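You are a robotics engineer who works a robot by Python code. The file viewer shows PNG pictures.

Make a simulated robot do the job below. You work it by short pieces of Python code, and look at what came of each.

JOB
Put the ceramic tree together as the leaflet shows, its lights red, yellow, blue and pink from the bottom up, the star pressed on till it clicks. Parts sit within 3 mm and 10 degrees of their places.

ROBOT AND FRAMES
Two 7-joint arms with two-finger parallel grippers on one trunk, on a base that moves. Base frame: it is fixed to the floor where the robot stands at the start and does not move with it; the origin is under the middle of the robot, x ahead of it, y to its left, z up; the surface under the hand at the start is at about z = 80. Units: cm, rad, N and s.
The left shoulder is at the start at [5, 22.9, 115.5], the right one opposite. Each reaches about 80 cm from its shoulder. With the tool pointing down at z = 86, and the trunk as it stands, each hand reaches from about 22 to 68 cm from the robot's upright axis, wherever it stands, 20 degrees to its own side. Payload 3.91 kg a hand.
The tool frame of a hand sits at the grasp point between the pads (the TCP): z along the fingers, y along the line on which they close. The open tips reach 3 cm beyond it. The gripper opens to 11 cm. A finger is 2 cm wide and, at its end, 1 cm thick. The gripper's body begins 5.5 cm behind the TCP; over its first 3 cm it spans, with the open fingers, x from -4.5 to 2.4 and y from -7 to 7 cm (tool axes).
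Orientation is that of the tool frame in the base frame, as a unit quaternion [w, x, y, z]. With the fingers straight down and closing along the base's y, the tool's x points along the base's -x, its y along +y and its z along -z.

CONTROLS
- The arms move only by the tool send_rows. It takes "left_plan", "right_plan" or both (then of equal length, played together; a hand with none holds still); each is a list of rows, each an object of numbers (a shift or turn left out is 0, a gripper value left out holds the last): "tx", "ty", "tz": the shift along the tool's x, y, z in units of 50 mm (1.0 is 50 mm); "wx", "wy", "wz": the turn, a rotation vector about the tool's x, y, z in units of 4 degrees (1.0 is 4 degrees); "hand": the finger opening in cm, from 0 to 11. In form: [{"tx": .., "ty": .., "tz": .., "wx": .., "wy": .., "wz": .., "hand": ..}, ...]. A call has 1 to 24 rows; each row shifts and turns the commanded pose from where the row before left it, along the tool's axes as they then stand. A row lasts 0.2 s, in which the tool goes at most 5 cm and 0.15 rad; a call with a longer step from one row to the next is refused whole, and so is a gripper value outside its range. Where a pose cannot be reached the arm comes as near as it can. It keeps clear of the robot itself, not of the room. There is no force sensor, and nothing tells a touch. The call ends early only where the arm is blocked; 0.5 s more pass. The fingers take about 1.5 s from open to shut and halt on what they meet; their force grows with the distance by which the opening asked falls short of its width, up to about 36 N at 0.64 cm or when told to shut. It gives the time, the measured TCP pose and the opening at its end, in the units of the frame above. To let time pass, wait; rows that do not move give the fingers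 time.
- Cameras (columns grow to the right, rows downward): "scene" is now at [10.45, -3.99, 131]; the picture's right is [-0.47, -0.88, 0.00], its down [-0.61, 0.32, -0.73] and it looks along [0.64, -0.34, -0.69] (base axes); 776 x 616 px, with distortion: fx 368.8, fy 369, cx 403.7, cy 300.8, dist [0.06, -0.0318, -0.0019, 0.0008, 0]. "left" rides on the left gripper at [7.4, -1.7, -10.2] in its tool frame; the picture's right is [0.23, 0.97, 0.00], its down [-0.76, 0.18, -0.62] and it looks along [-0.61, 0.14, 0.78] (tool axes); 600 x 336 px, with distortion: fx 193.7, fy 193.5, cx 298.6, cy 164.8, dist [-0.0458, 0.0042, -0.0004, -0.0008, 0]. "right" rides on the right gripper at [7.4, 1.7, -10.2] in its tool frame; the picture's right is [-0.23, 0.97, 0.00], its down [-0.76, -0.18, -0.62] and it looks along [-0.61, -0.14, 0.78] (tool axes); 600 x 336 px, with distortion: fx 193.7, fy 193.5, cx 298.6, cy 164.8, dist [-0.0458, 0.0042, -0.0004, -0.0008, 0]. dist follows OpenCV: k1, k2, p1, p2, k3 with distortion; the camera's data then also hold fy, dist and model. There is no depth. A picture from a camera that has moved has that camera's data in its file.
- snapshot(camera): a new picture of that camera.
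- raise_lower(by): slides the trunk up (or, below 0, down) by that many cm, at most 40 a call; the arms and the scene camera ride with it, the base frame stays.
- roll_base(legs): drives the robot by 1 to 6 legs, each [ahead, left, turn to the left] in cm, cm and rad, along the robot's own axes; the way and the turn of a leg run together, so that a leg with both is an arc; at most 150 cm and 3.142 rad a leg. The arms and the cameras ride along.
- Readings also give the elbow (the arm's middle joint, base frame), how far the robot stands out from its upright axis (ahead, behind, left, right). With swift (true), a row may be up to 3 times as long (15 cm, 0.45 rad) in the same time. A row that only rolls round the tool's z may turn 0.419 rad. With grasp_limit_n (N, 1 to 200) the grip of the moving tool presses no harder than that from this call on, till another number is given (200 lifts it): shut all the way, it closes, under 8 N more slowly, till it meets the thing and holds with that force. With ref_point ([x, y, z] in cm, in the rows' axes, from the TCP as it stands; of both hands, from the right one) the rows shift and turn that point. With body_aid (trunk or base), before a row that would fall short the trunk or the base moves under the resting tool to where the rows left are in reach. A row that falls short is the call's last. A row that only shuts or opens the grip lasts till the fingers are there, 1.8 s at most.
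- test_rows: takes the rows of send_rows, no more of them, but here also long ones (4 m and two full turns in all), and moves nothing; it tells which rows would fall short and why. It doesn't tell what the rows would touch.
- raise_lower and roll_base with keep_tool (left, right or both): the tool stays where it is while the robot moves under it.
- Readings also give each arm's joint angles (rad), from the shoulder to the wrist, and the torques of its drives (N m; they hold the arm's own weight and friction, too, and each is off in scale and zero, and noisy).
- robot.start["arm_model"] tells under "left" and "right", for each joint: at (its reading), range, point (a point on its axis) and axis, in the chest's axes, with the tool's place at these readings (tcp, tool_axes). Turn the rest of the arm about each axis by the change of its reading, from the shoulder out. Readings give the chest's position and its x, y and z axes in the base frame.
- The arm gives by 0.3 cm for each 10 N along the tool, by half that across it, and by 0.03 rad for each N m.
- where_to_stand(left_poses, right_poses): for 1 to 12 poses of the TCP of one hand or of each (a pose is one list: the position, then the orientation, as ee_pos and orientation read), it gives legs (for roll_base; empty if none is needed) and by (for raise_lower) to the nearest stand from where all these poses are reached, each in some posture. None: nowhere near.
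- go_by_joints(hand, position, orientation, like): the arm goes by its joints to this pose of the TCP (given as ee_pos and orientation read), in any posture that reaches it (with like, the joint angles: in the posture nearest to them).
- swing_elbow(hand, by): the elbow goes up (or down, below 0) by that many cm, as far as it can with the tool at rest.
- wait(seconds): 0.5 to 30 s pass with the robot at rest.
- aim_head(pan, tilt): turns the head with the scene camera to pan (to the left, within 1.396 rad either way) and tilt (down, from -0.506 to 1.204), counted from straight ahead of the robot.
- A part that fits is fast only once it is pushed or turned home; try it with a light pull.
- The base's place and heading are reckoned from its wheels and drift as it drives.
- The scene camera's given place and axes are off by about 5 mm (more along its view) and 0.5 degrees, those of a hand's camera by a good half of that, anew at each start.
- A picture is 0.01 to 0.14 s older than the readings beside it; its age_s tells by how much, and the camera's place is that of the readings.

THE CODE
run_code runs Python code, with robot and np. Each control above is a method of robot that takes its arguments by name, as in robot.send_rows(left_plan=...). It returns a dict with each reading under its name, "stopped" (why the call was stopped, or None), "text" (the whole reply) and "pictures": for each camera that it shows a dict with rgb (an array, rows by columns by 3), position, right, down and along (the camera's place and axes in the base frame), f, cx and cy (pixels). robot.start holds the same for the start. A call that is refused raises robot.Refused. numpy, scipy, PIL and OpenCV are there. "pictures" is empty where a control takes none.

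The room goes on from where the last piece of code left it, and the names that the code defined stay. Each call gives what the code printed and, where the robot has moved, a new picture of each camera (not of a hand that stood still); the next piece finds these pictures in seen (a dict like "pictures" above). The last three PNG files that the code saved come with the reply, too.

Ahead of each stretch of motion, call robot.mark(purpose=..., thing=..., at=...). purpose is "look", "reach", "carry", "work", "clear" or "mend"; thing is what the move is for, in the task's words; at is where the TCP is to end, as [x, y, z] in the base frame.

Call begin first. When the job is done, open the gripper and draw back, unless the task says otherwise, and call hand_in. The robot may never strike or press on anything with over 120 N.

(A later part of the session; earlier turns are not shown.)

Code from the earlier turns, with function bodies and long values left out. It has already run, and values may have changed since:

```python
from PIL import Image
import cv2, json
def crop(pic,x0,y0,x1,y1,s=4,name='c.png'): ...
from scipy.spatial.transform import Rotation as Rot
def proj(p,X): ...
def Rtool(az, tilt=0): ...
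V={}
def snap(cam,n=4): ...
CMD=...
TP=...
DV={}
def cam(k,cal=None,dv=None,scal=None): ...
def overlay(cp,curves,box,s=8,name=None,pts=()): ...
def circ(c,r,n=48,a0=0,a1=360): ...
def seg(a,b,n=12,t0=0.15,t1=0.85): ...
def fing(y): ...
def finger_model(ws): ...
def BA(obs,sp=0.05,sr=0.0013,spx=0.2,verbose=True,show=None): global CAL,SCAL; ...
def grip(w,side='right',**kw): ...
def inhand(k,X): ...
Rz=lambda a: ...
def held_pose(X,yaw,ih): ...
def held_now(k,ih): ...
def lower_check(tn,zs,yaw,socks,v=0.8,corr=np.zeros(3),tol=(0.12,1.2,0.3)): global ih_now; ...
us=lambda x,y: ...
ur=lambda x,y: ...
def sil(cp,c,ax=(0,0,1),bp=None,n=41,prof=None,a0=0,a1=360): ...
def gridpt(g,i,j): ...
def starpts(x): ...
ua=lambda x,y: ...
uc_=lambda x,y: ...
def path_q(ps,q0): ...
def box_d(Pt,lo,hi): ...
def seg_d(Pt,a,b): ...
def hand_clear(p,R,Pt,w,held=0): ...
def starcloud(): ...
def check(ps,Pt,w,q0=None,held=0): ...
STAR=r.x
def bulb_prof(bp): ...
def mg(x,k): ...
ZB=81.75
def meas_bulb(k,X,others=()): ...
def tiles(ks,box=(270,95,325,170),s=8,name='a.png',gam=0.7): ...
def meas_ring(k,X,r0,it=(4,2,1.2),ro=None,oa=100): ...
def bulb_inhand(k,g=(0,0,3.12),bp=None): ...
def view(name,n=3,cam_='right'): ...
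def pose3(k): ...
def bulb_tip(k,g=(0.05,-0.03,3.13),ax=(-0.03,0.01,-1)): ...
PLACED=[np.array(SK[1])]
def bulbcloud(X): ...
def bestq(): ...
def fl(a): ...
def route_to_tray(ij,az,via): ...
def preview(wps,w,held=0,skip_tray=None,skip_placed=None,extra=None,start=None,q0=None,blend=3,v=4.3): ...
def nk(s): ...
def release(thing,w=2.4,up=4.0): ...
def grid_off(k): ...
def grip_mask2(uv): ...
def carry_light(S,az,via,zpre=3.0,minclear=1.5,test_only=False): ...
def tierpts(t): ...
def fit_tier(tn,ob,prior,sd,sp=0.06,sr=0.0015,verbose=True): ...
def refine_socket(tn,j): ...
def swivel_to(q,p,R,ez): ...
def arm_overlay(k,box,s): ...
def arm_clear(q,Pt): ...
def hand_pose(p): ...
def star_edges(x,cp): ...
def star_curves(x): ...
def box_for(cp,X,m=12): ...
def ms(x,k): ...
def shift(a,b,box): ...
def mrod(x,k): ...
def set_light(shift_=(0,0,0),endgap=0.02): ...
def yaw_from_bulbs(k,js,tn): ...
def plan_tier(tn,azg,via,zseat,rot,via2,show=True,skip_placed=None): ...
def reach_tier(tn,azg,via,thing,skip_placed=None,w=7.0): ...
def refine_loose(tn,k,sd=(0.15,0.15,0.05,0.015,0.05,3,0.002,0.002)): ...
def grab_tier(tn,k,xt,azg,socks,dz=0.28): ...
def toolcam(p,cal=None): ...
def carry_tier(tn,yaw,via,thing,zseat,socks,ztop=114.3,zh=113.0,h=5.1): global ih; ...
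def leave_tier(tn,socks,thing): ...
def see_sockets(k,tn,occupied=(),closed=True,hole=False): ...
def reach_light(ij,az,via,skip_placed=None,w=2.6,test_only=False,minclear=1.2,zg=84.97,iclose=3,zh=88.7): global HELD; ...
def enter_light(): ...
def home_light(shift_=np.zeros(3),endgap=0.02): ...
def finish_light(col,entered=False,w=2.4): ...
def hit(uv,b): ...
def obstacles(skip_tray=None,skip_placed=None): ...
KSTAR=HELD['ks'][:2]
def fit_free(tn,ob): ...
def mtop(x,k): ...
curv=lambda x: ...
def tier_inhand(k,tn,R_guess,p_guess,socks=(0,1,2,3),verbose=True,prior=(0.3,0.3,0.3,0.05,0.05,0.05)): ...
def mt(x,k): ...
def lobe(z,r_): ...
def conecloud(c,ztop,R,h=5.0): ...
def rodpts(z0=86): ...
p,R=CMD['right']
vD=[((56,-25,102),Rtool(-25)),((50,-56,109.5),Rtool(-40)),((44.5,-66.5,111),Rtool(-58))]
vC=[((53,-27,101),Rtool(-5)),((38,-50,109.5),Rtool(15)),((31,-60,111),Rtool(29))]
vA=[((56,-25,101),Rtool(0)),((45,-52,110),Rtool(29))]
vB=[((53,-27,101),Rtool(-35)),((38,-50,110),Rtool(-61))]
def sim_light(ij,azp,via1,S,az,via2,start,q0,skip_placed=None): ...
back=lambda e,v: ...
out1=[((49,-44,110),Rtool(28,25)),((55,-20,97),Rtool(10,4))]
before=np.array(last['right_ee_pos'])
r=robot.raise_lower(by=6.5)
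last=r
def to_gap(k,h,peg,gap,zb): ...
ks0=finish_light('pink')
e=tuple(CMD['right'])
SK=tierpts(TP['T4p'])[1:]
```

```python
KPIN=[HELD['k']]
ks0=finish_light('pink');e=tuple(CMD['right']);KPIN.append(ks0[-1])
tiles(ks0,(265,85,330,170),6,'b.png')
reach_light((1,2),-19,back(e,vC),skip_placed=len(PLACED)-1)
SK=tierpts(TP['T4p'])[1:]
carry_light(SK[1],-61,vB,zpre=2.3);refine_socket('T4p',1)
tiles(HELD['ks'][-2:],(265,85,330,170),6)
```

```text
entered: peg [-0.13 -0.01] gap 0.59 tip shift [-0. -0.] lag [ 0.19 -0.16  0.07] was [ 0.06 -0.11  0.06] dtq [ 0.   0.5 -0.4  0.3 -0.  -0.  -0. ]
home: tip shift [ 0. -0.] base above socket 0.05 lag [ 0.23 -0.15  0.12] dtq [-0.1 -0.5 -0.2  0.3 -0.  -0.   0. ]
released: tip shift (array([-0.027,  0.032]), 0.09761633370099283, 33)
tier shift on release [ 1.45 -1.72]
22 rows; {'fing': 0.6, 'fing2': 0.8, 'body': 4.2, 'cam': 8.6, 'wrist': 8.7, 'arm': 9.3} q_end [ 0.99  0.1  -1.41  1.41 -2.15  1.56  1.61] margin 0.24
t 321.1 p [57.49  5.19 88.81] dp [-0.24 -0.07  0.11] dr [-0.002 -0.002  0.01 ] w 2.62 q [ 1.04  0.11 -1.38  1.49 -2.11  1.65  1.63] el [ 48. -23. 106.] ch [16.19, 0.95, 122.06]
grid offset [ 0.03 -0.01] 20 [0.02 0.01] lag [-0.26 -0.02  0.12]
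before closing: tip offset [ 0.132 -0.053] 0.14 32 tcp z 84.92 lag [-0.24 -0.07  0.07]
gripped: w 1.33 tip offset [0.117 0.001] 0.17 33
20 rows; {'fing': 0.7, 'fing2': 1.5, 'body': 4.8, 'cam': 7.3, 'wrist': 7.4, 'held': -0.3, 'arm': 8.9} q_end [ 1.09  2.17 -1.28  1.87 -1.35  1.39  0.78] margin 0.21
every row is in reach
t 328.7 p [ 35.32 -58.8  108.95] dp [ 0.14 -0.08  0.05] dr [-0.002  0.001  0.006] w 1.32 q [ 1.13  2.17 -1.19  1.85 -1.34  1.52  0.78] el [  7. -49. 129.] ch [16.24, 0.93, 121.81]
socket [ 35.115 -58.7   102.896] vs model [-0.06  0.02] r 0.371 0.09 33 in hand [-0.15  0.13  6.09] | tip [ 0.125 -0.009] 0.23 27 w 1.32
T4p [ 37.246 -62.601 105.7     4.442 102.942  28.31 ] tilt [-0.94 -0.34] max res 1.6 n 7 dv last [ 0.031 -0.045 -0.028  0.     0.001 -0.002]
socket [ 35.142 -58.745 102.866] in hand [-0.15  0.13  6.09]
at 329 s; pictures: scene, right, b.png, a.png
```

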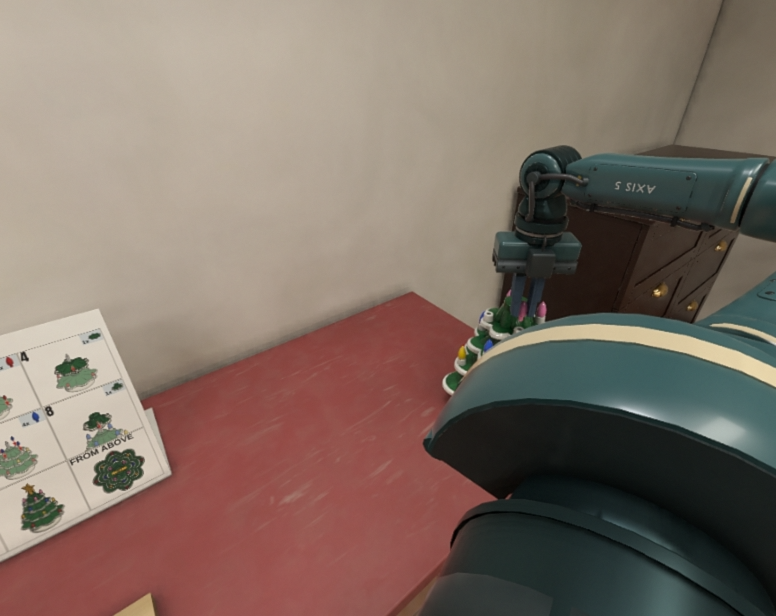

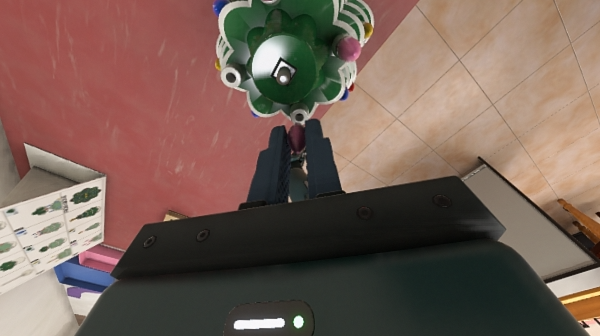

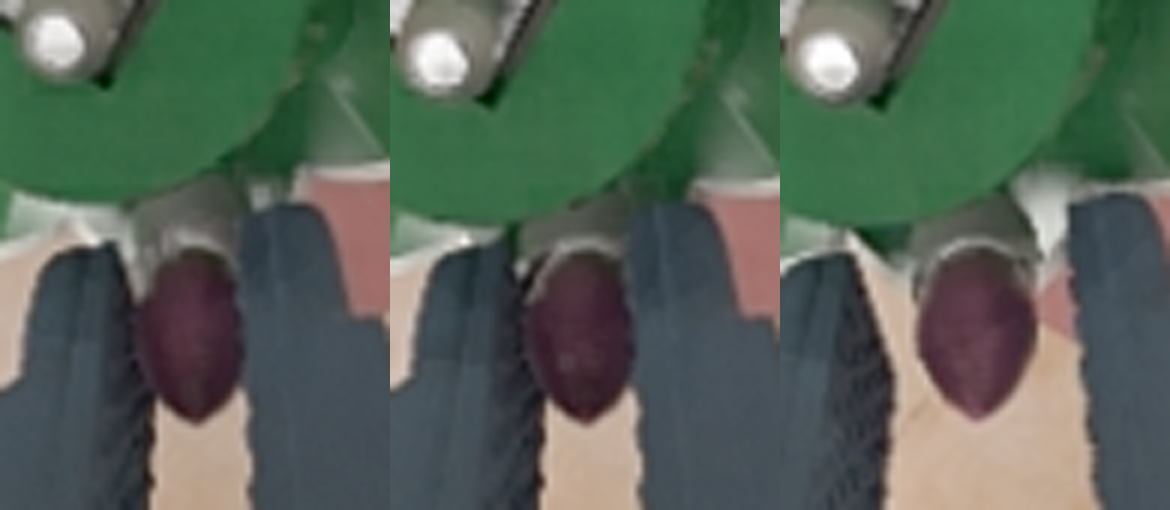

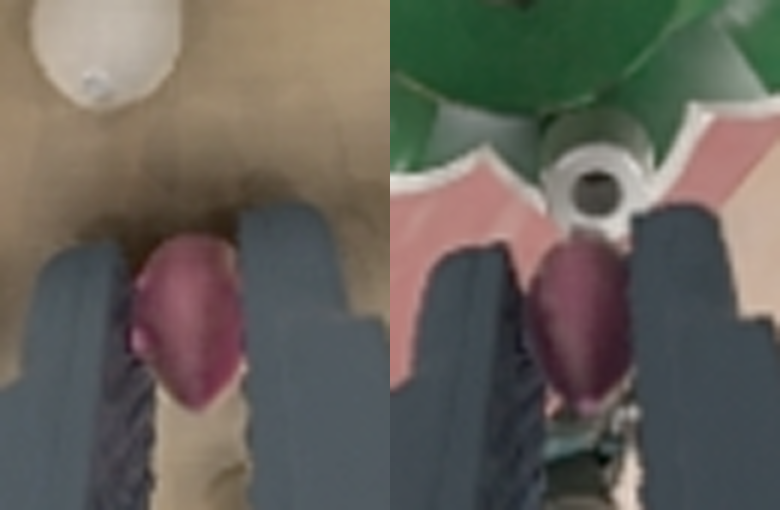

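```python
def to_gap(k,h,peg,gap,zb):
    pos,R=V[k]['hp'];d=DV.get(k,np.zeros(6));pos=pos+d[:3];R=Rot.from_rotvec(d[3:]).as_matrix()@R
    off=pos-V[k]['log']['cmd'][0]
    return np.array(h)+[0,0,gap]-R@np.array([peg[0],peg[1],zb])-(0.45*off+0.55*np.array([0.19,-0.08,0.11]))
KPIN.append(HELD['k'])
ks0=finish_light('pink');e=tuple(CMD['right']);KPIN.append(ks0[-1])
tiles(ks0,(265,85,330,170),6,'b.png')
reach_light((1,1),26,back(e,vB[1:])+[((55,-25,101),Rtool(-10))],skip_placed=len(PLACED)-1)
KSTAR+=HELD['ks'][:2]
SK=tierpts(TP['T4p'])[1:]
carry_light(SK[0],29,[((56,-25,101),Rtool(27)),vA[1]],zpre=2.3);refine_socket('T4p',0)
tiles(HELD['ks'][-2:],(265,85,330,170),6)
```

```text
entered: peg [ 0.08 -0.01] gap 0.60 tip shift [0.02 0.02] lag [ 0.21 -0.18  0.07] was [ 0.13 -0.05  0.09] dtq [-0.5  0.1 -0.1  0.1 -0.   0.  -0. ]
home: tip shift [0.02 0.02] base above socket 0.06 lag [ 0.23 -0.2   0.12] dtq [ 0.2 -0.8 -0.1 -0.1  0.  -0.  -0. ]
released: tip shift (array([0.074, 0.064]), 0.08035214056578999, 24)
tier shift on release [ 1.39 -1.86]
21 rows; {'fing': 1.4, 'fing2': 2.1, 'body': 4.4, 'cam': 5.6, 'wrist': 7.3, 'arm': 9.2} q_end [ 1.04 -0.02 -1.46  1.25 -2.11  1.51  0.81] margin 0.22
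t 335.9 p [58.75  8.68 88.83] dp [-0.13  0.    0.13] dr [-0.003 -0.005  0.004] w 2.63 q [ 1.1  -0.01 -1.44  1.33 -2.06  1.59  0.85] el [ 49. -20. 108.] ch [16.25, 0.91, 122.08]
grid offset [ 0.07 -0.03] 22 [0.02 0.02] lag [-0.18 -0.01  0.08]
before closing: tip offset [ 0.087 -0.01 ] 0.17 32 tcp z 85.04 lag [-0.14  0.02  0.17]
gripped: w 1.34 tip offset [0.071 0.005] 0.16 31
21 rows; {'fing': 0.8, 'fing2': 1.5, 'body': 4.5, 'cam': 6.6, 'wrist': 7.5, 'held': -0.3, 'arm': 8.6} q_end [ 1.17  1.95 -1.24  1.69 -1.43  1.52 -0.75] margin 0.27
every row is in reach
t 343.5 p [ 41.48 -60.82 109.01] dp [ 0.31 -0.3   0.08] dr [ 0.001 -0.002  0.008] w 1.33 q [ 1.16  1.94 -1.13  1.66 -1.42  1.61 -0.76] el [ 13. -51. 127.] ch [16.14, 0.9, 121.91]
socket [ 41.174 -60.522 102.931] vs model [0.01 0.  ] r 0.371 0.1 33 in hand [-0.1  -0.39  6.13] | tip [0.051 0.013] 0.12 30 w 1.33
T4p [ 37.247 -62.6   105.7     4.442 102.941  28.312] tilt [-0.95 -0.33] max res 1.7 n 8 dv last [-0.003 -0.001  0.002 -0.     0.     0.   ]
socket [ 41.169 -60.522 102.929] in hand [-0.1  -0.39  6.13]
at 343 s; pictures: scene, right, b.png, a.png
```

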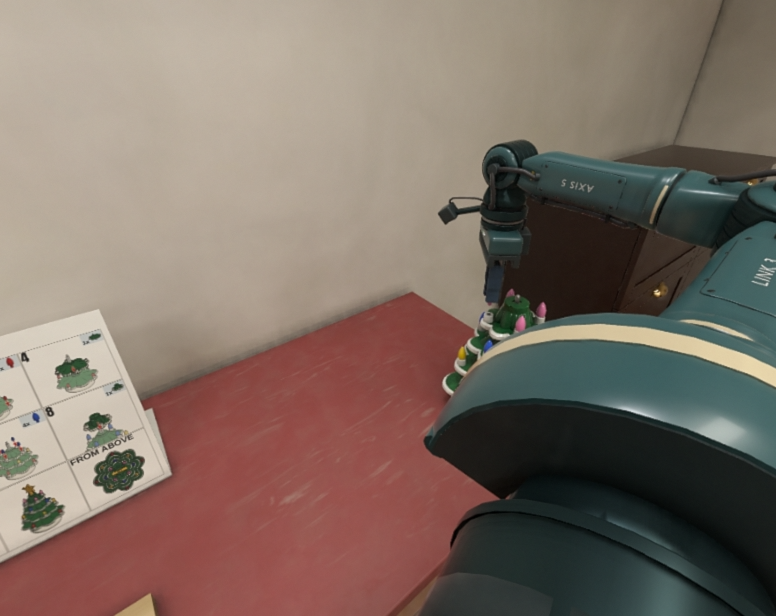

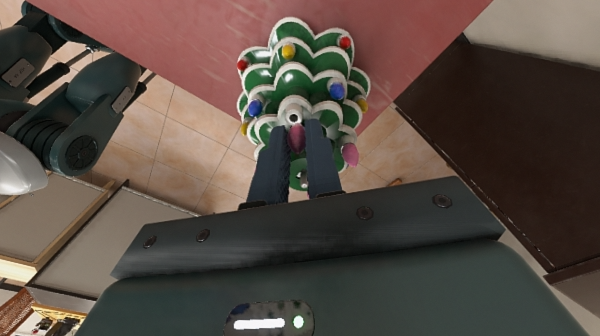

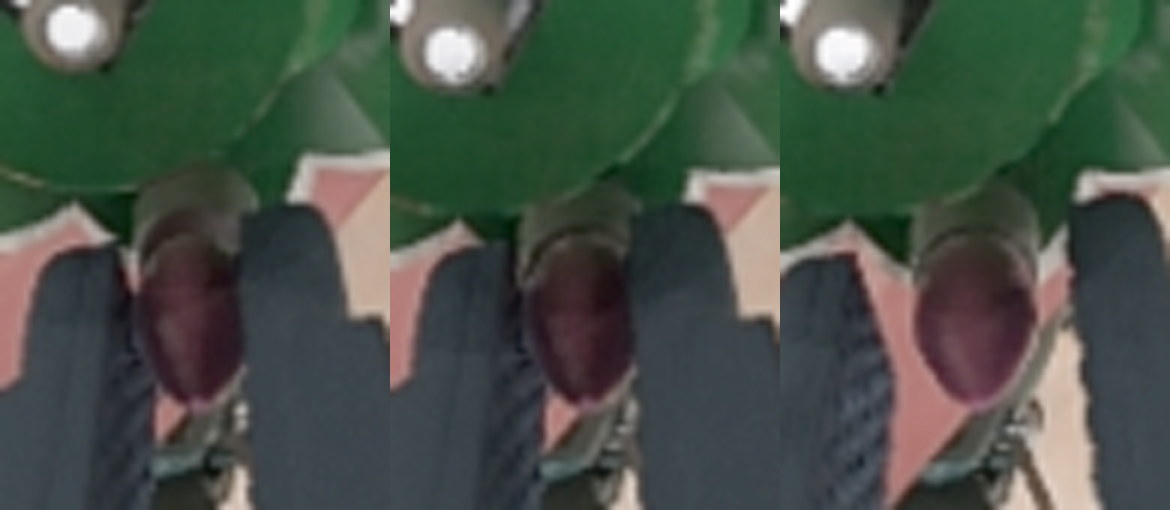

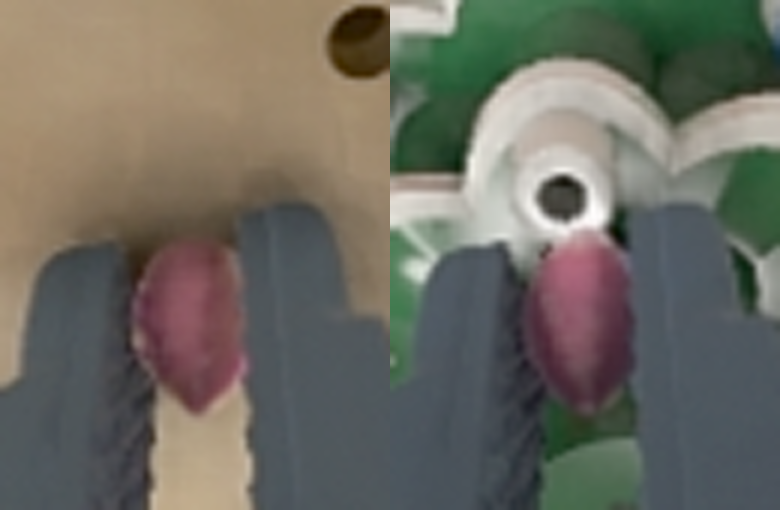

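```python
import inspect
ks0=finish_light('pink')
print(ks0, CMD['right'])
tiles(ks0,(270,40,450,220),3,'t.png')
```

```text
entered: peg [-0.04 -0.03] gap 0.60 tip shift [-0.02 -0.  ] lag [ 0.24 -0.21  0.09] was [ 0.28 -0.29  0.13] dtq [-0.6 -0.8 -0.5 -0.1 -0.1 -0.1  0.1]
home: tip shift [-0.01 -0.01] base above socket 0.01 lag [ 0.21 -0.23  0.09] dtq [ 0.2  0.6  0.4  0.3  0.   0.1 -0. ]
released: tip shift (array([0.04 , 0.048]), 0.2163006144887164, 33)
tier shift on release [0.08 0.26]
['in119', 'home120', 'rel121'] [array([ 40.989, -60.352, 106.167]), array([[ 0.875,  0.485,  0.   ],
       [ 0.485, -0.875,  0.   ],
       [ 0.   ,  0.   , -1.   ]])]
at 346 s; pictures: scene, right, t.png
```

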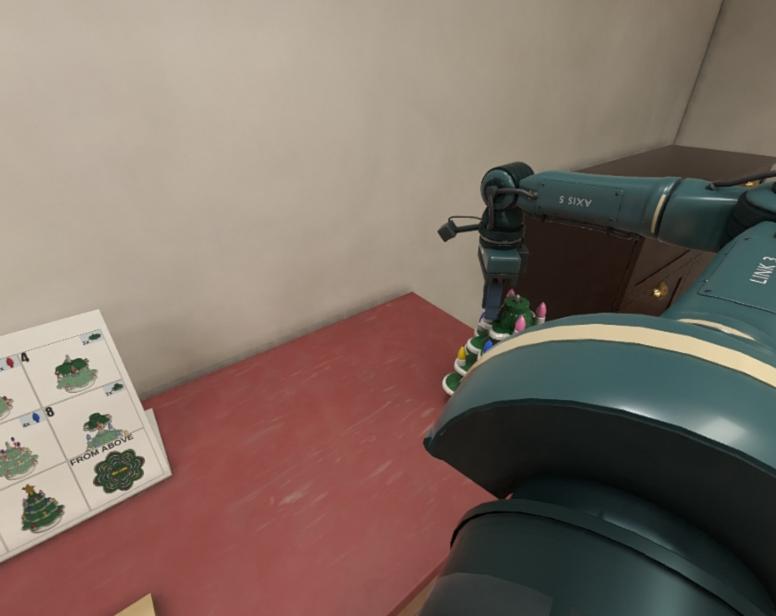

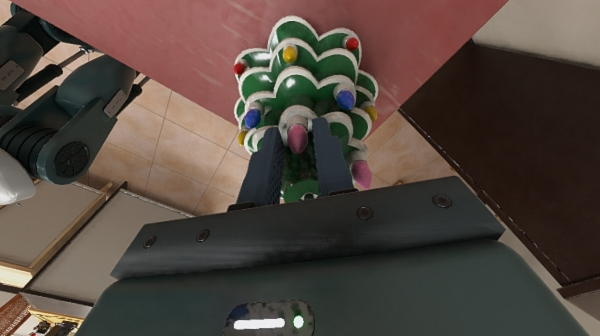

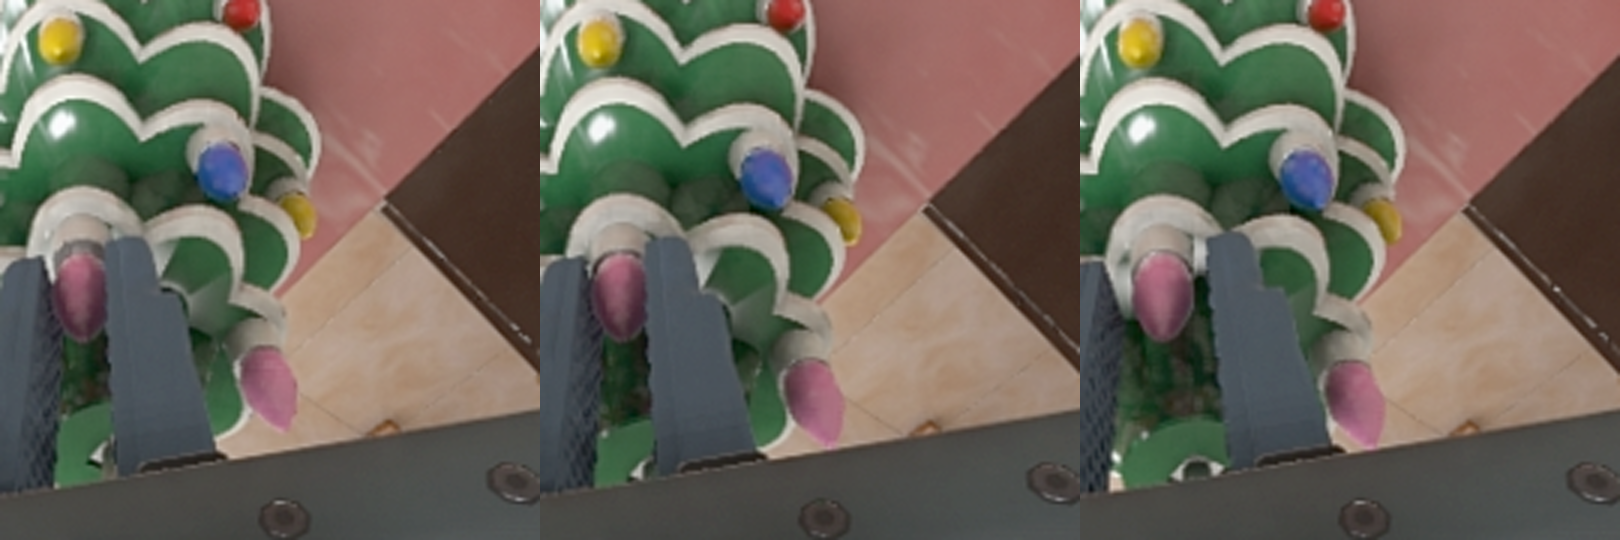

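```python
print(KSTAR, KPIN, STAR)
ts=[]
for k in KSTAR[:8]:
    cp=cam(k);uv=proj(cp,np.array(STAR[:3]))[0];u,v=int(uv[0]),int(uv[1]);print(k,uv.round(),np.round(cp['position'],1))
    im=np.pad(cp['rgb'],((100,100),(100,100),(0,0)))[v-45+100:v+45+100,u-40+100:u+40+100]
    ts.append(cv2.resize(im,None,fx=5,fy=5,interpolation=cv2.INTER_CUBIC))
while len(ts)%4: ts.append(np.zeros_like(ts[0]))
Image.fromarray(np.vstack([np.hstack(ts[i:i+4]) for i in range(0,len(ts),4)])).save('s.png')
ts=[]
for k in KPIN[:8]:
    cp=cam(k);uv=proj(cp,np.array([37.26,-62.61,106.3]))[0];u,v=int(uv[0]),int(uv[1]);print(k,uv.round(),np.round(cp['position'],1))
    im=np.pad(cp['rgb'],((100,100),(100,100),(0,0)))[v-40+100:v+40+100,u-40+100:u+40+100]
    ts.append(cv2.resize(im,None,fx=5,fy=5,interpolation=cv2.INTER_CUBIC))
while len(ts)%4: ts.append(np.zeros_like(ts[0]))
Image.fromarray(np.vstack([np.hstack(ts[i:i+4]) for i in range(0,len(ts),4)])).save('p.png')
print([k for k in V if V[k]['f']>200])
```

```text
['hov75', 'low76', 'hov115', 'low116'] ['sock104', 'rel107', 'sock111', 'rel114'] [63.282 16.046 85.529 71.401  3.463  1.437  0.52 ]
hov75 [253.  68.] [66.5 14.  98.7]
low76 [229.  96.] [67.1 13.6 94.8]
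hov115 [190.  39.] [65.7 10.2 98.6]
low116 [152.  55.] [66.  10.2 94.8]
sock104 [279.  75.] [ 40.5 -62.9 118.8]
rel107 [275.  90.] [ 40.5 -62.9 116. ]
sock111 [283.  75.] [ 37.2 -65.7 118.7]
rel114 [277.  88.] [ 37.1 -65.7 115.9]
['s1', 'sA', 'sC', 'sC2', 'sD', 'sE', 'sF', 'sJ', 'sK', 'sN', 'sO', 'stover26', 'strel27', 'stover59', 'strel60', 'stover92', 'strel93']
at 346 s; pictures: s.png, p.png
```

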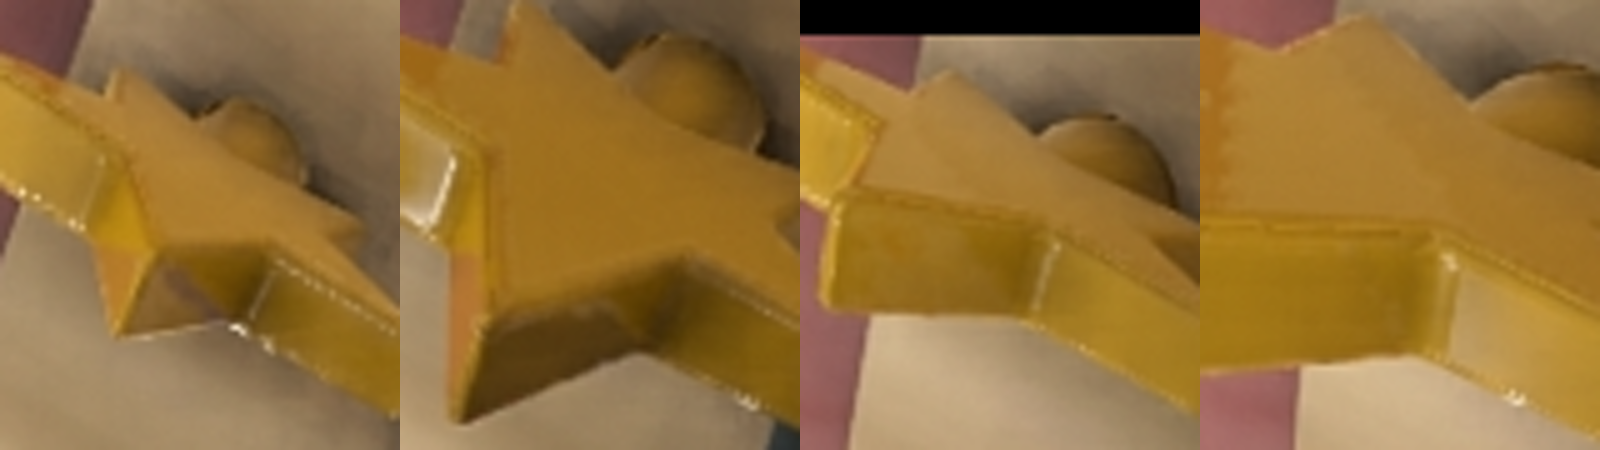

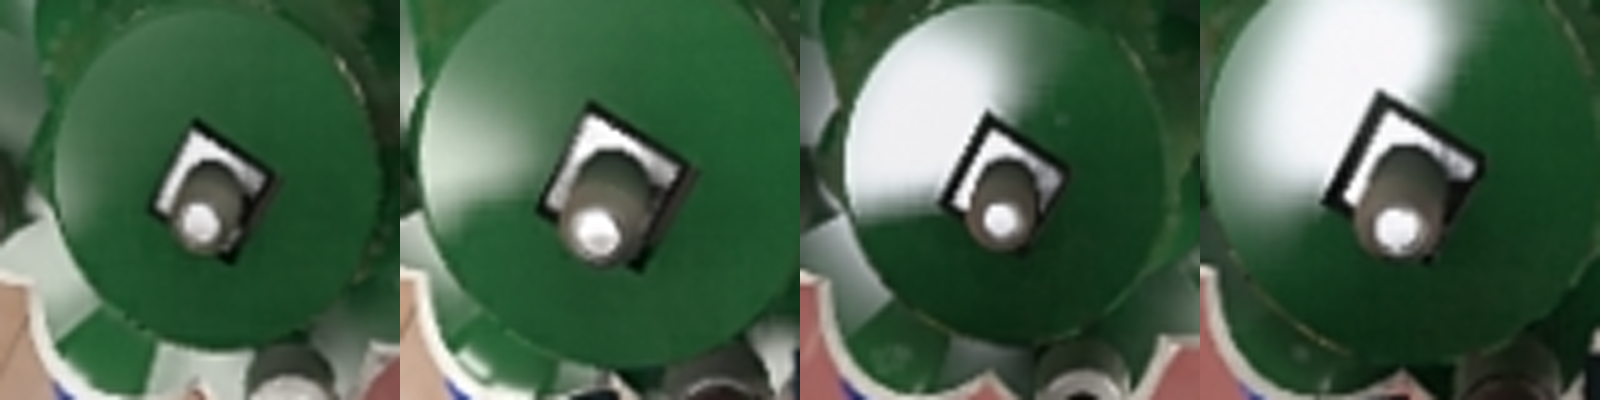

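```python
ks=['s1','sA','sC','sC2','sD','sE','sF','sJ','sK','sN','sO']
ts=[]
for k in ks:
    cp=cam(k);uv=proj(cp,np.array(STAR[:3]))[0];u,v=int(uv[0]),int(uv[1]);print(k,uv.round(),np.round(cp['position'],1))
    if 0<u<776 and 0<v<616:
        im=np.pad(cp['rgb'],((100,100),(100,100),(0,0)))[v-25+100:v+25+100,u-25+100:u+25+100]
        ts.append(cv2.resize(im,None,fx=8,fy=8,interpolation=cv2.INTER_CUBIC))
while len(ts)%4: ts.append(np.zeros_like(ts[0]))
Image.fromarray(np.vstack([np.hstack(ts[i:i+4]) for i in range(0,len(ts),4)])).save('s.png')
s_=snap('scene',4)
crop(s_,0,300,190,570,5,'l.png')
Image.fromarray(V['s1']['rgb']).save('s1.png')
```

```text
s1 [145. 428.] [ 26.5  -2.4 131.1]
sA [145. 428.] [ 26.5  -2.4 131.2]
sC [144. 428.] [ 26.5  -2.4 131.1]
sC2 [144. 428.] [ 26.5  -2.4 131.1]
sD [ 89. 573.] [ 24.3  -6.2 132.8]
sE [ 89. 572.] [ 24.3  -6.2 132.8]
sF [ 88. 575.] [ 24.3  -6.2 133. ]
sJ [ 90. 573.] [ 24.3  -6.3 133. ]
sK [ 90. 573.] [ 24.3  -6.2 133. ]
sN [ 90. 571.] [ 24.3  -6.2 132.7]
sO [ 93. 566.] [ 24.3  -6.2 132.4]
at 346 s; pictures: s.png, l.png, s1.png
```

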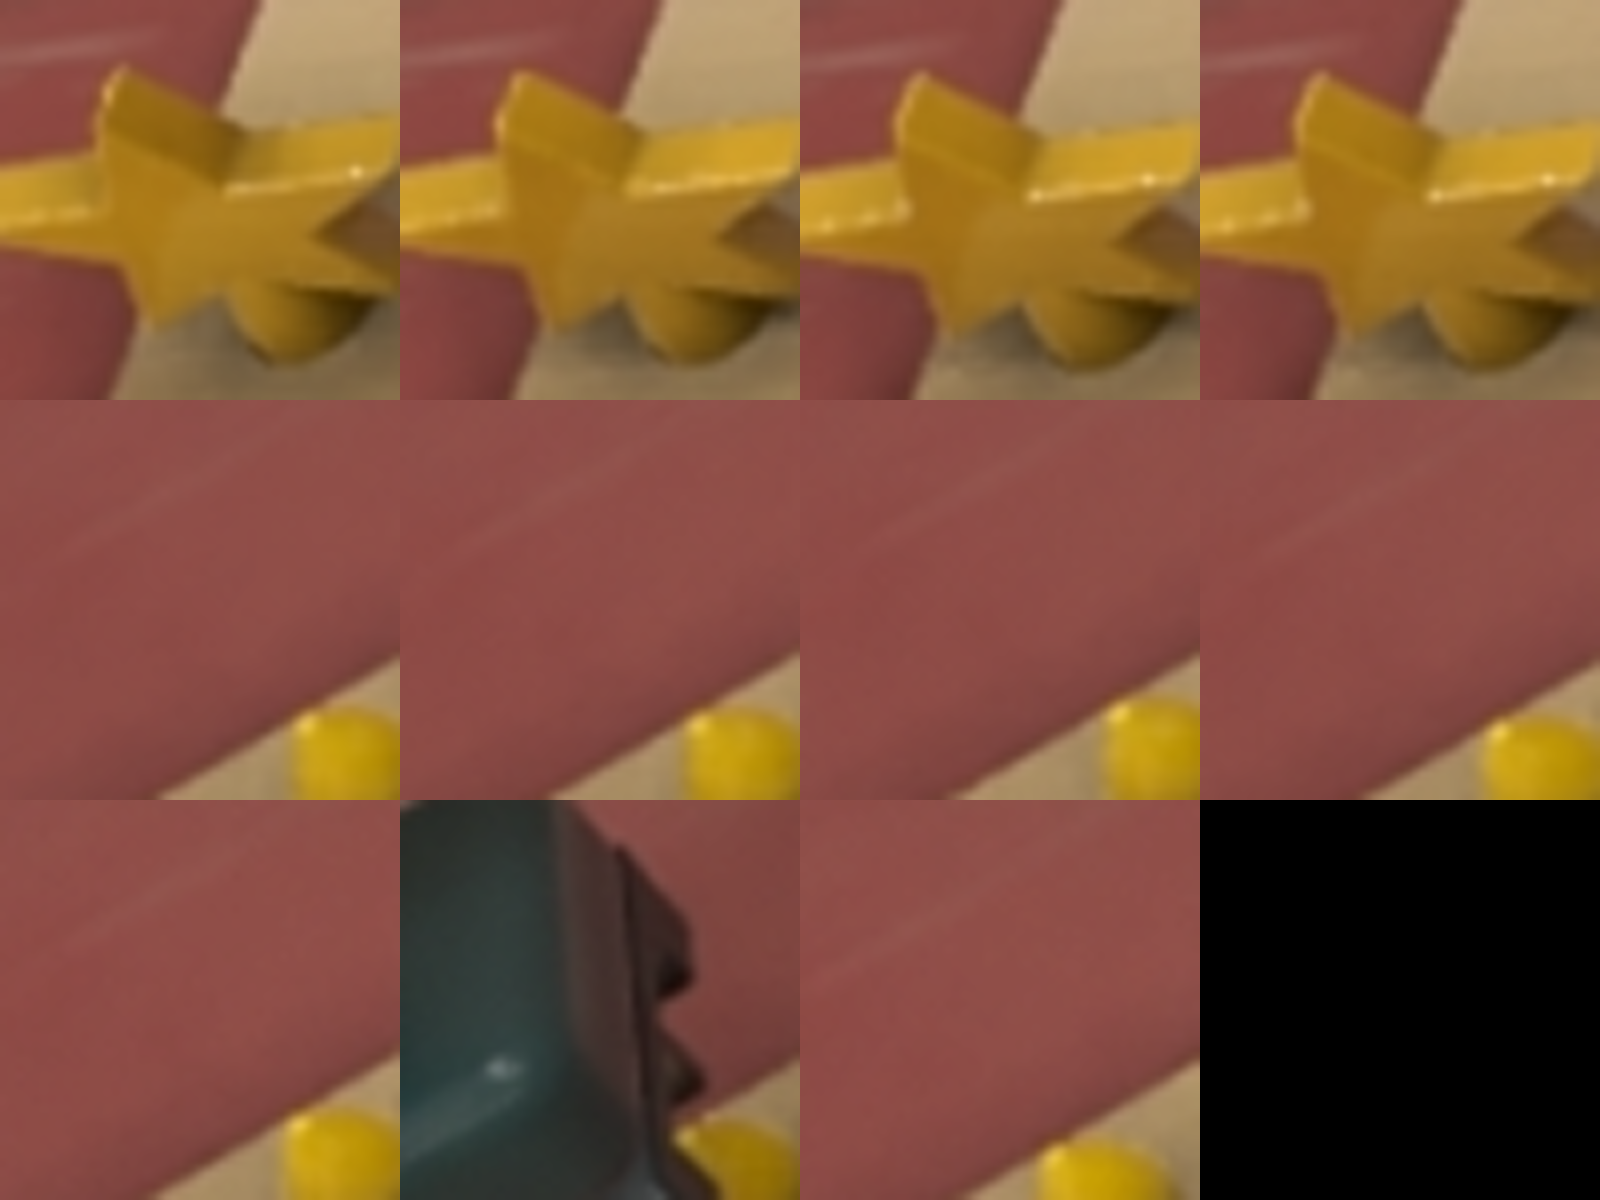

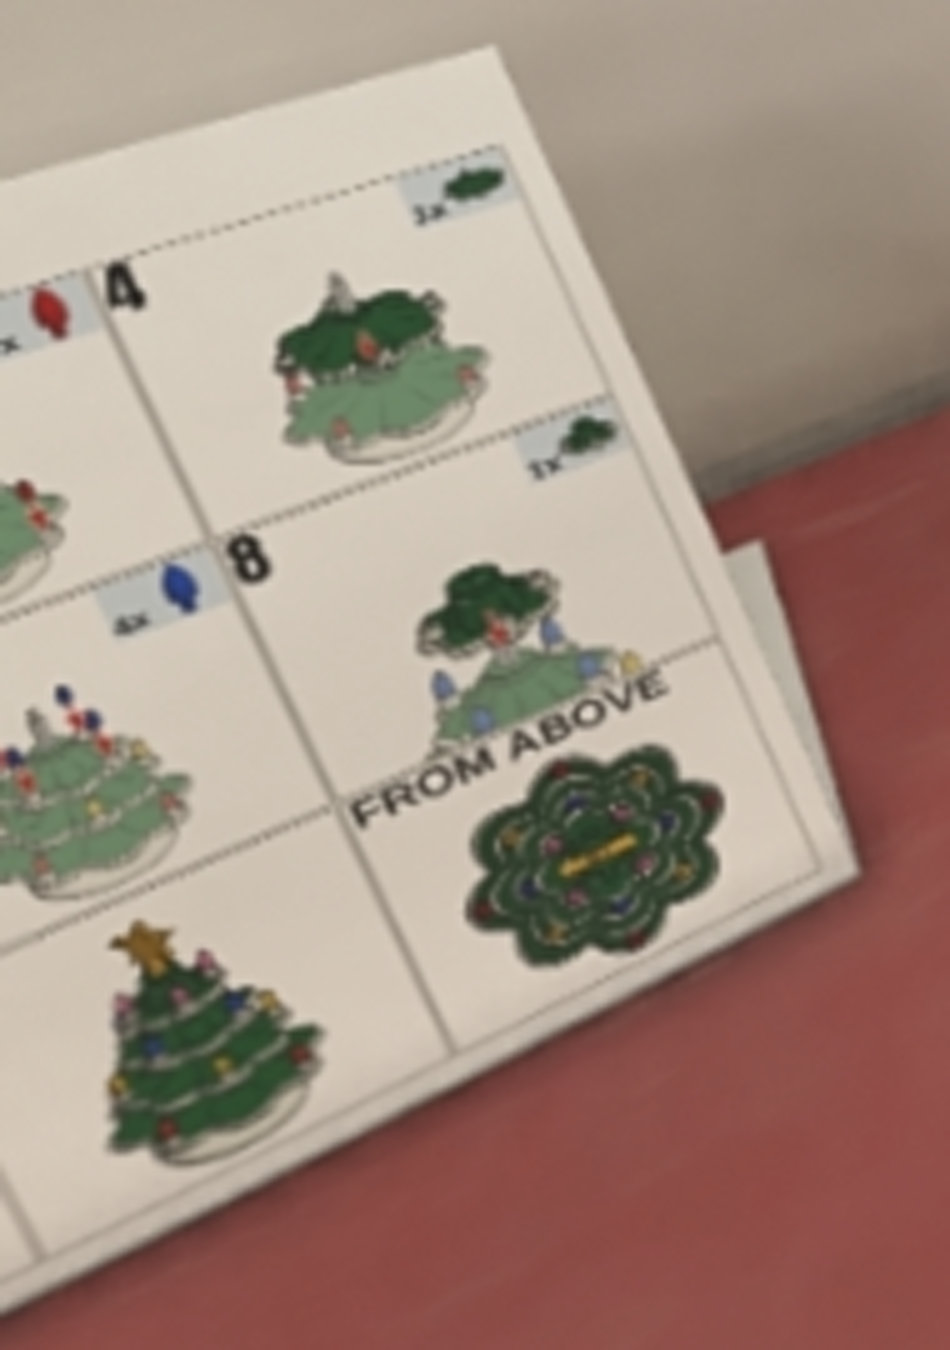

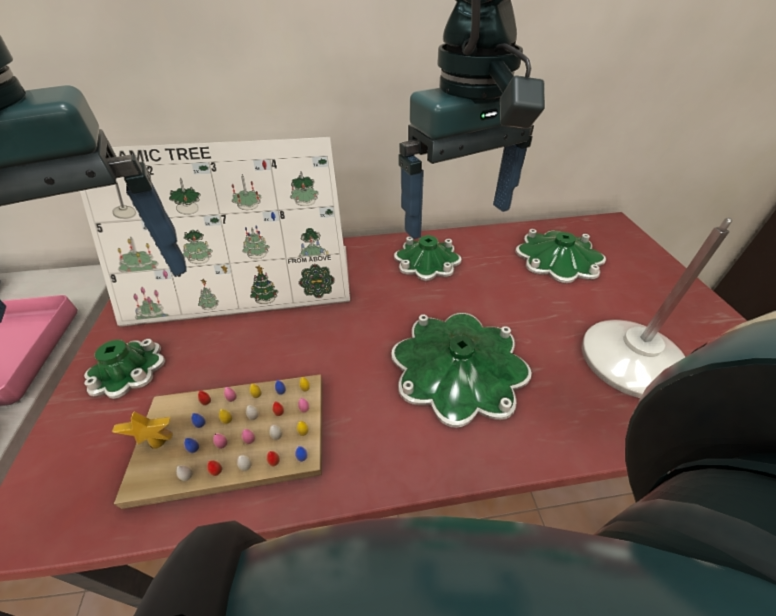

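```python
print(ZB)
ts=[]
for k in KSTAR:
    cp=cam(k);uv=proj(cp,np.array([STAR[0],STAR[1],84.5]))[0];u,v=int(uv[0]),int(uv[1])
    cv_=star_curves(STAR)+[(circ([STAR[0],STAR[1],81.75],0.8),(0,255,0))]
    cp2=dict(cp,rgb=(255*(cp['rgb']/255.)**0.7).astype(np.uint8))
    ts.append(overlay(cp2,cv_,(u-75,v-45,u+55,v+75),6))
Image.fromarray(np.vstack([np.hstack(ts[:2]),np.hstack(ts[2:])])).save('s.png')
```

```text
81.75
at 346 s; pictures: s.png
```

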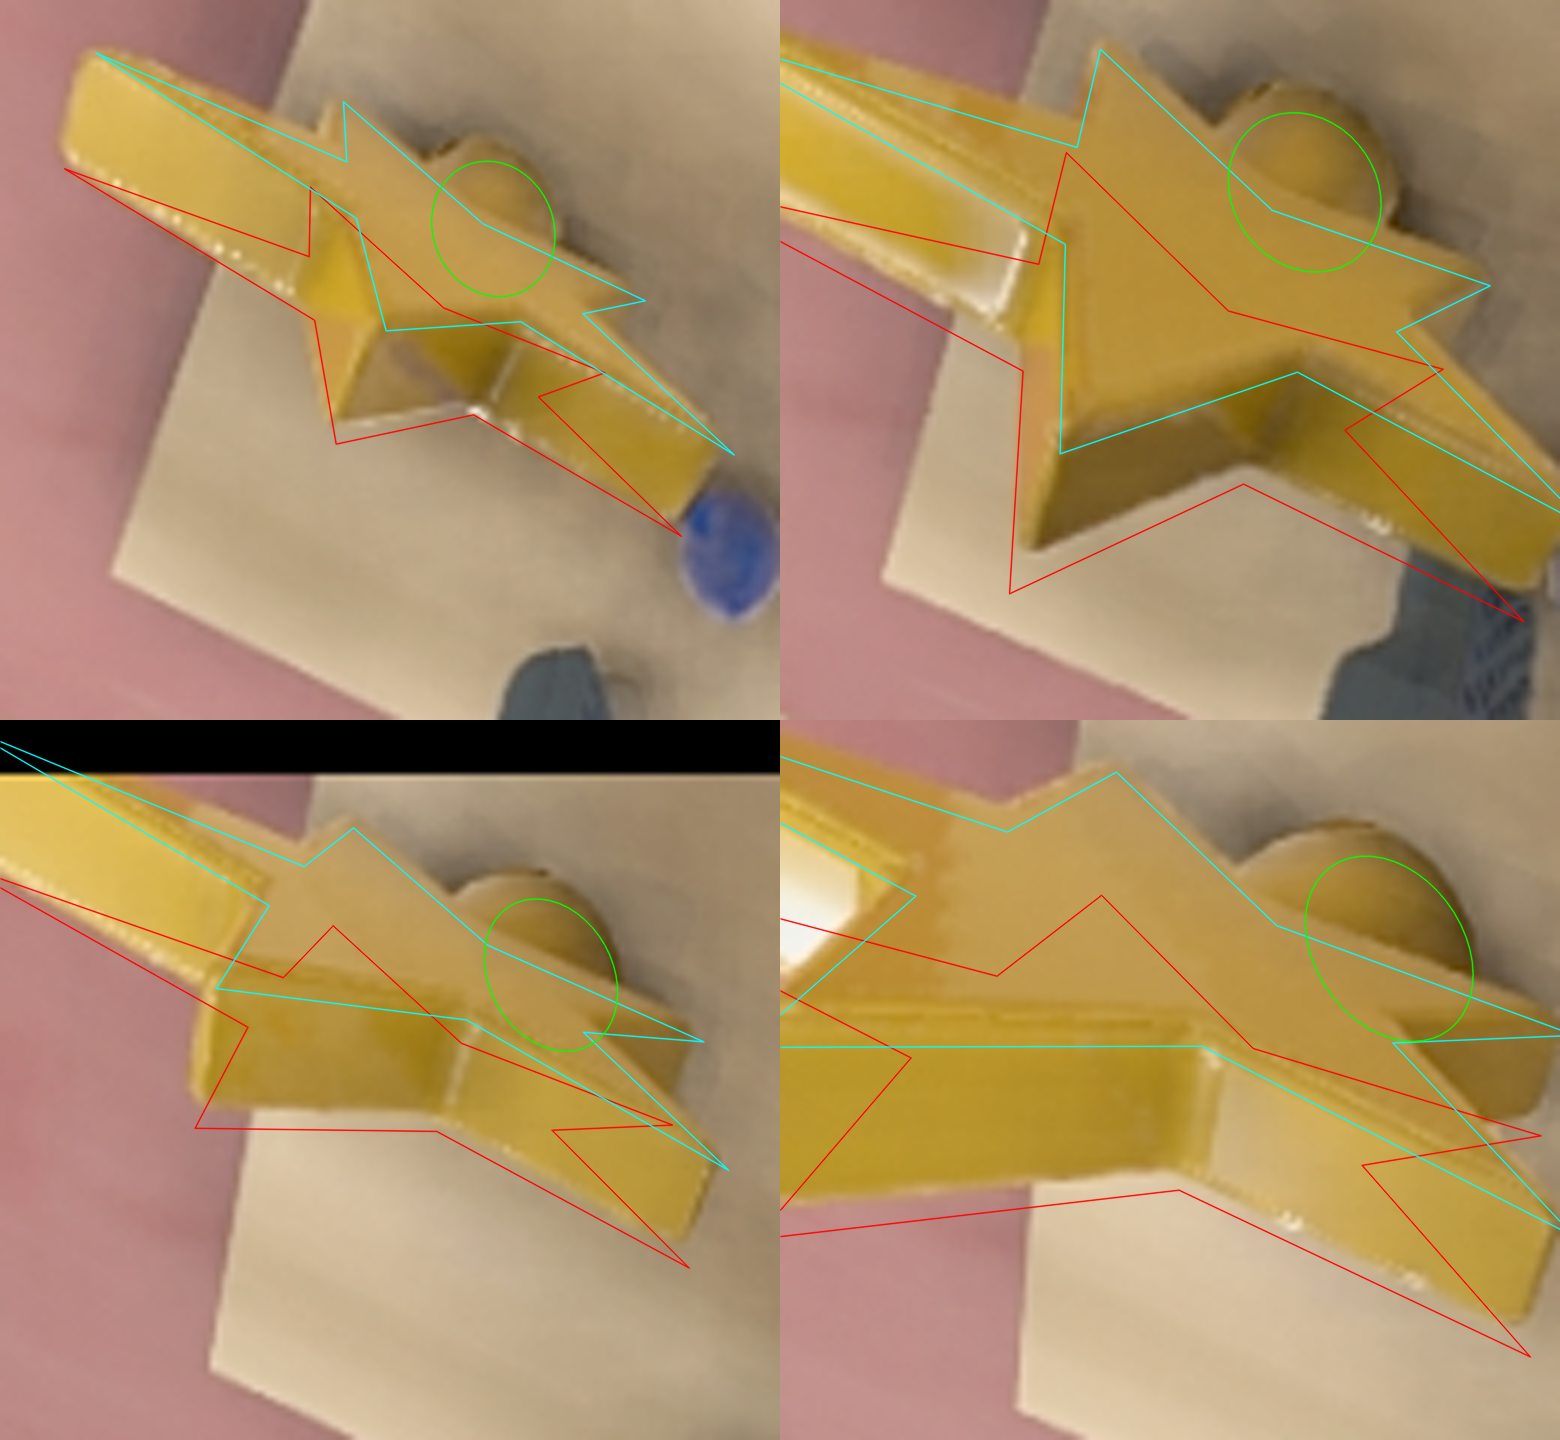

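```python
def star_geo(x):
    # x: cx,cy,zc,yaw,Ro,Ri,ht, stem r bottom, stem r top, stem bottom below centre, stem top below centre, roll, pitch
    a=np.radians(90+36*np.arange(11));r_=np.where(np.arange(11)%2==0,x[4],x[5])
    Rr=Rot.from_euler('z',x[3],degrees=True).as_matrix()
    if len(x)>11: Rr=Rr@Rot.from_rotvec(np.radians([x[11],x[12],0])).as_matrix()
    Pp=np.c_[r_*np.cos(a),np.zeros(11),r_*np.sin(a)]
    T_=lambda P_: P_@Rr.T+np.array(x[:3])
    return T_(Pp+[0,x[6],0]),T_(Pp-[0,x[6],0]),T_(circ([0,0,-x[9]],x[7],33)),T_(circ([0,0,-x[10]],x[8],33))
def star_render(cp,x,box,s=4,stem=True):
    A,B,C0,C1=star_geo(x);x0,y0,x1,y1=box;im=np.zeros(((y1-y0)*s,(x1-x0)*s),np.uint8)
    Q=lambda P_: np.round(((proj(cp,P_)-[x0,y0]+.5)*s-.5)*64).astype(np.int32)
    dn=lambda P_: np.vstack([seg(P_[i],P_[i+1],4,0,0.75) for i in range(len(P_)-1)])
    for P_ in (A,B): cv2.fillPoly(im,[Q(dn(P_))],255,cv2.LINE_8,6)
    for i in range(10): cv2.fillPoly(im,[Q(dn(np.array([A[i],A[i+1],B[i+1],B[i],A[i]])))],255,cv2.LINE_8,6)
    if stem: cv2.fillConvexPoly(im,cv2.convexHull(Q(np.vstack([C0,C1]))),255,cv2.LINE_8,6)
    return cv2.resize(im.astype(np.float32)/255,(x1-x0,y1-y0),interpolation=cv2.INTER_AREA)
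def star_obs(rgb):
    f=rgb.astype(float);sat=(f[...,1]-f[...,2])/(f[...,0]+f[...,1]+10)
    return sat
ts=[]
for k in KSTAR:
    cp=cam(k);uv=proj(cp,np.array([STAR[0],STAR[1],84.5]))[0];u,v=int(uv[0]),int(uv[1])
    s_=star_obs(cp['rgb']);s_=np.pad(s_,100)[v-45+100:v+75+100,u-75+100:u+55+100]
    ts.append(cv2.resize(np.clip(s_*600,0,255).astype(np.uint8),None,fx=5,fy=5,interpolation=cv2.INTER_NEAREST))
    print(np.percentile(s_,[10,30,50,60,70,80,90]).round(2))
Image.fromarray(np.vstack([np.hstack(ts[:2]),np.hstack(ts[2:])])).save('s.png')
```

```text
[0.01 0.1  0.12 0.12 0.13 0.22 0.27]
[0.02 0.11 0.13 0.21 0.26 0.29 0.3 ]
[0.01 0.09 0.11 0.12 0.16 0.25 0.29]
[0.02 0.11 0.2  0.25 0.27 0.29 0.33]
at 346 s; pictures: s.png
```

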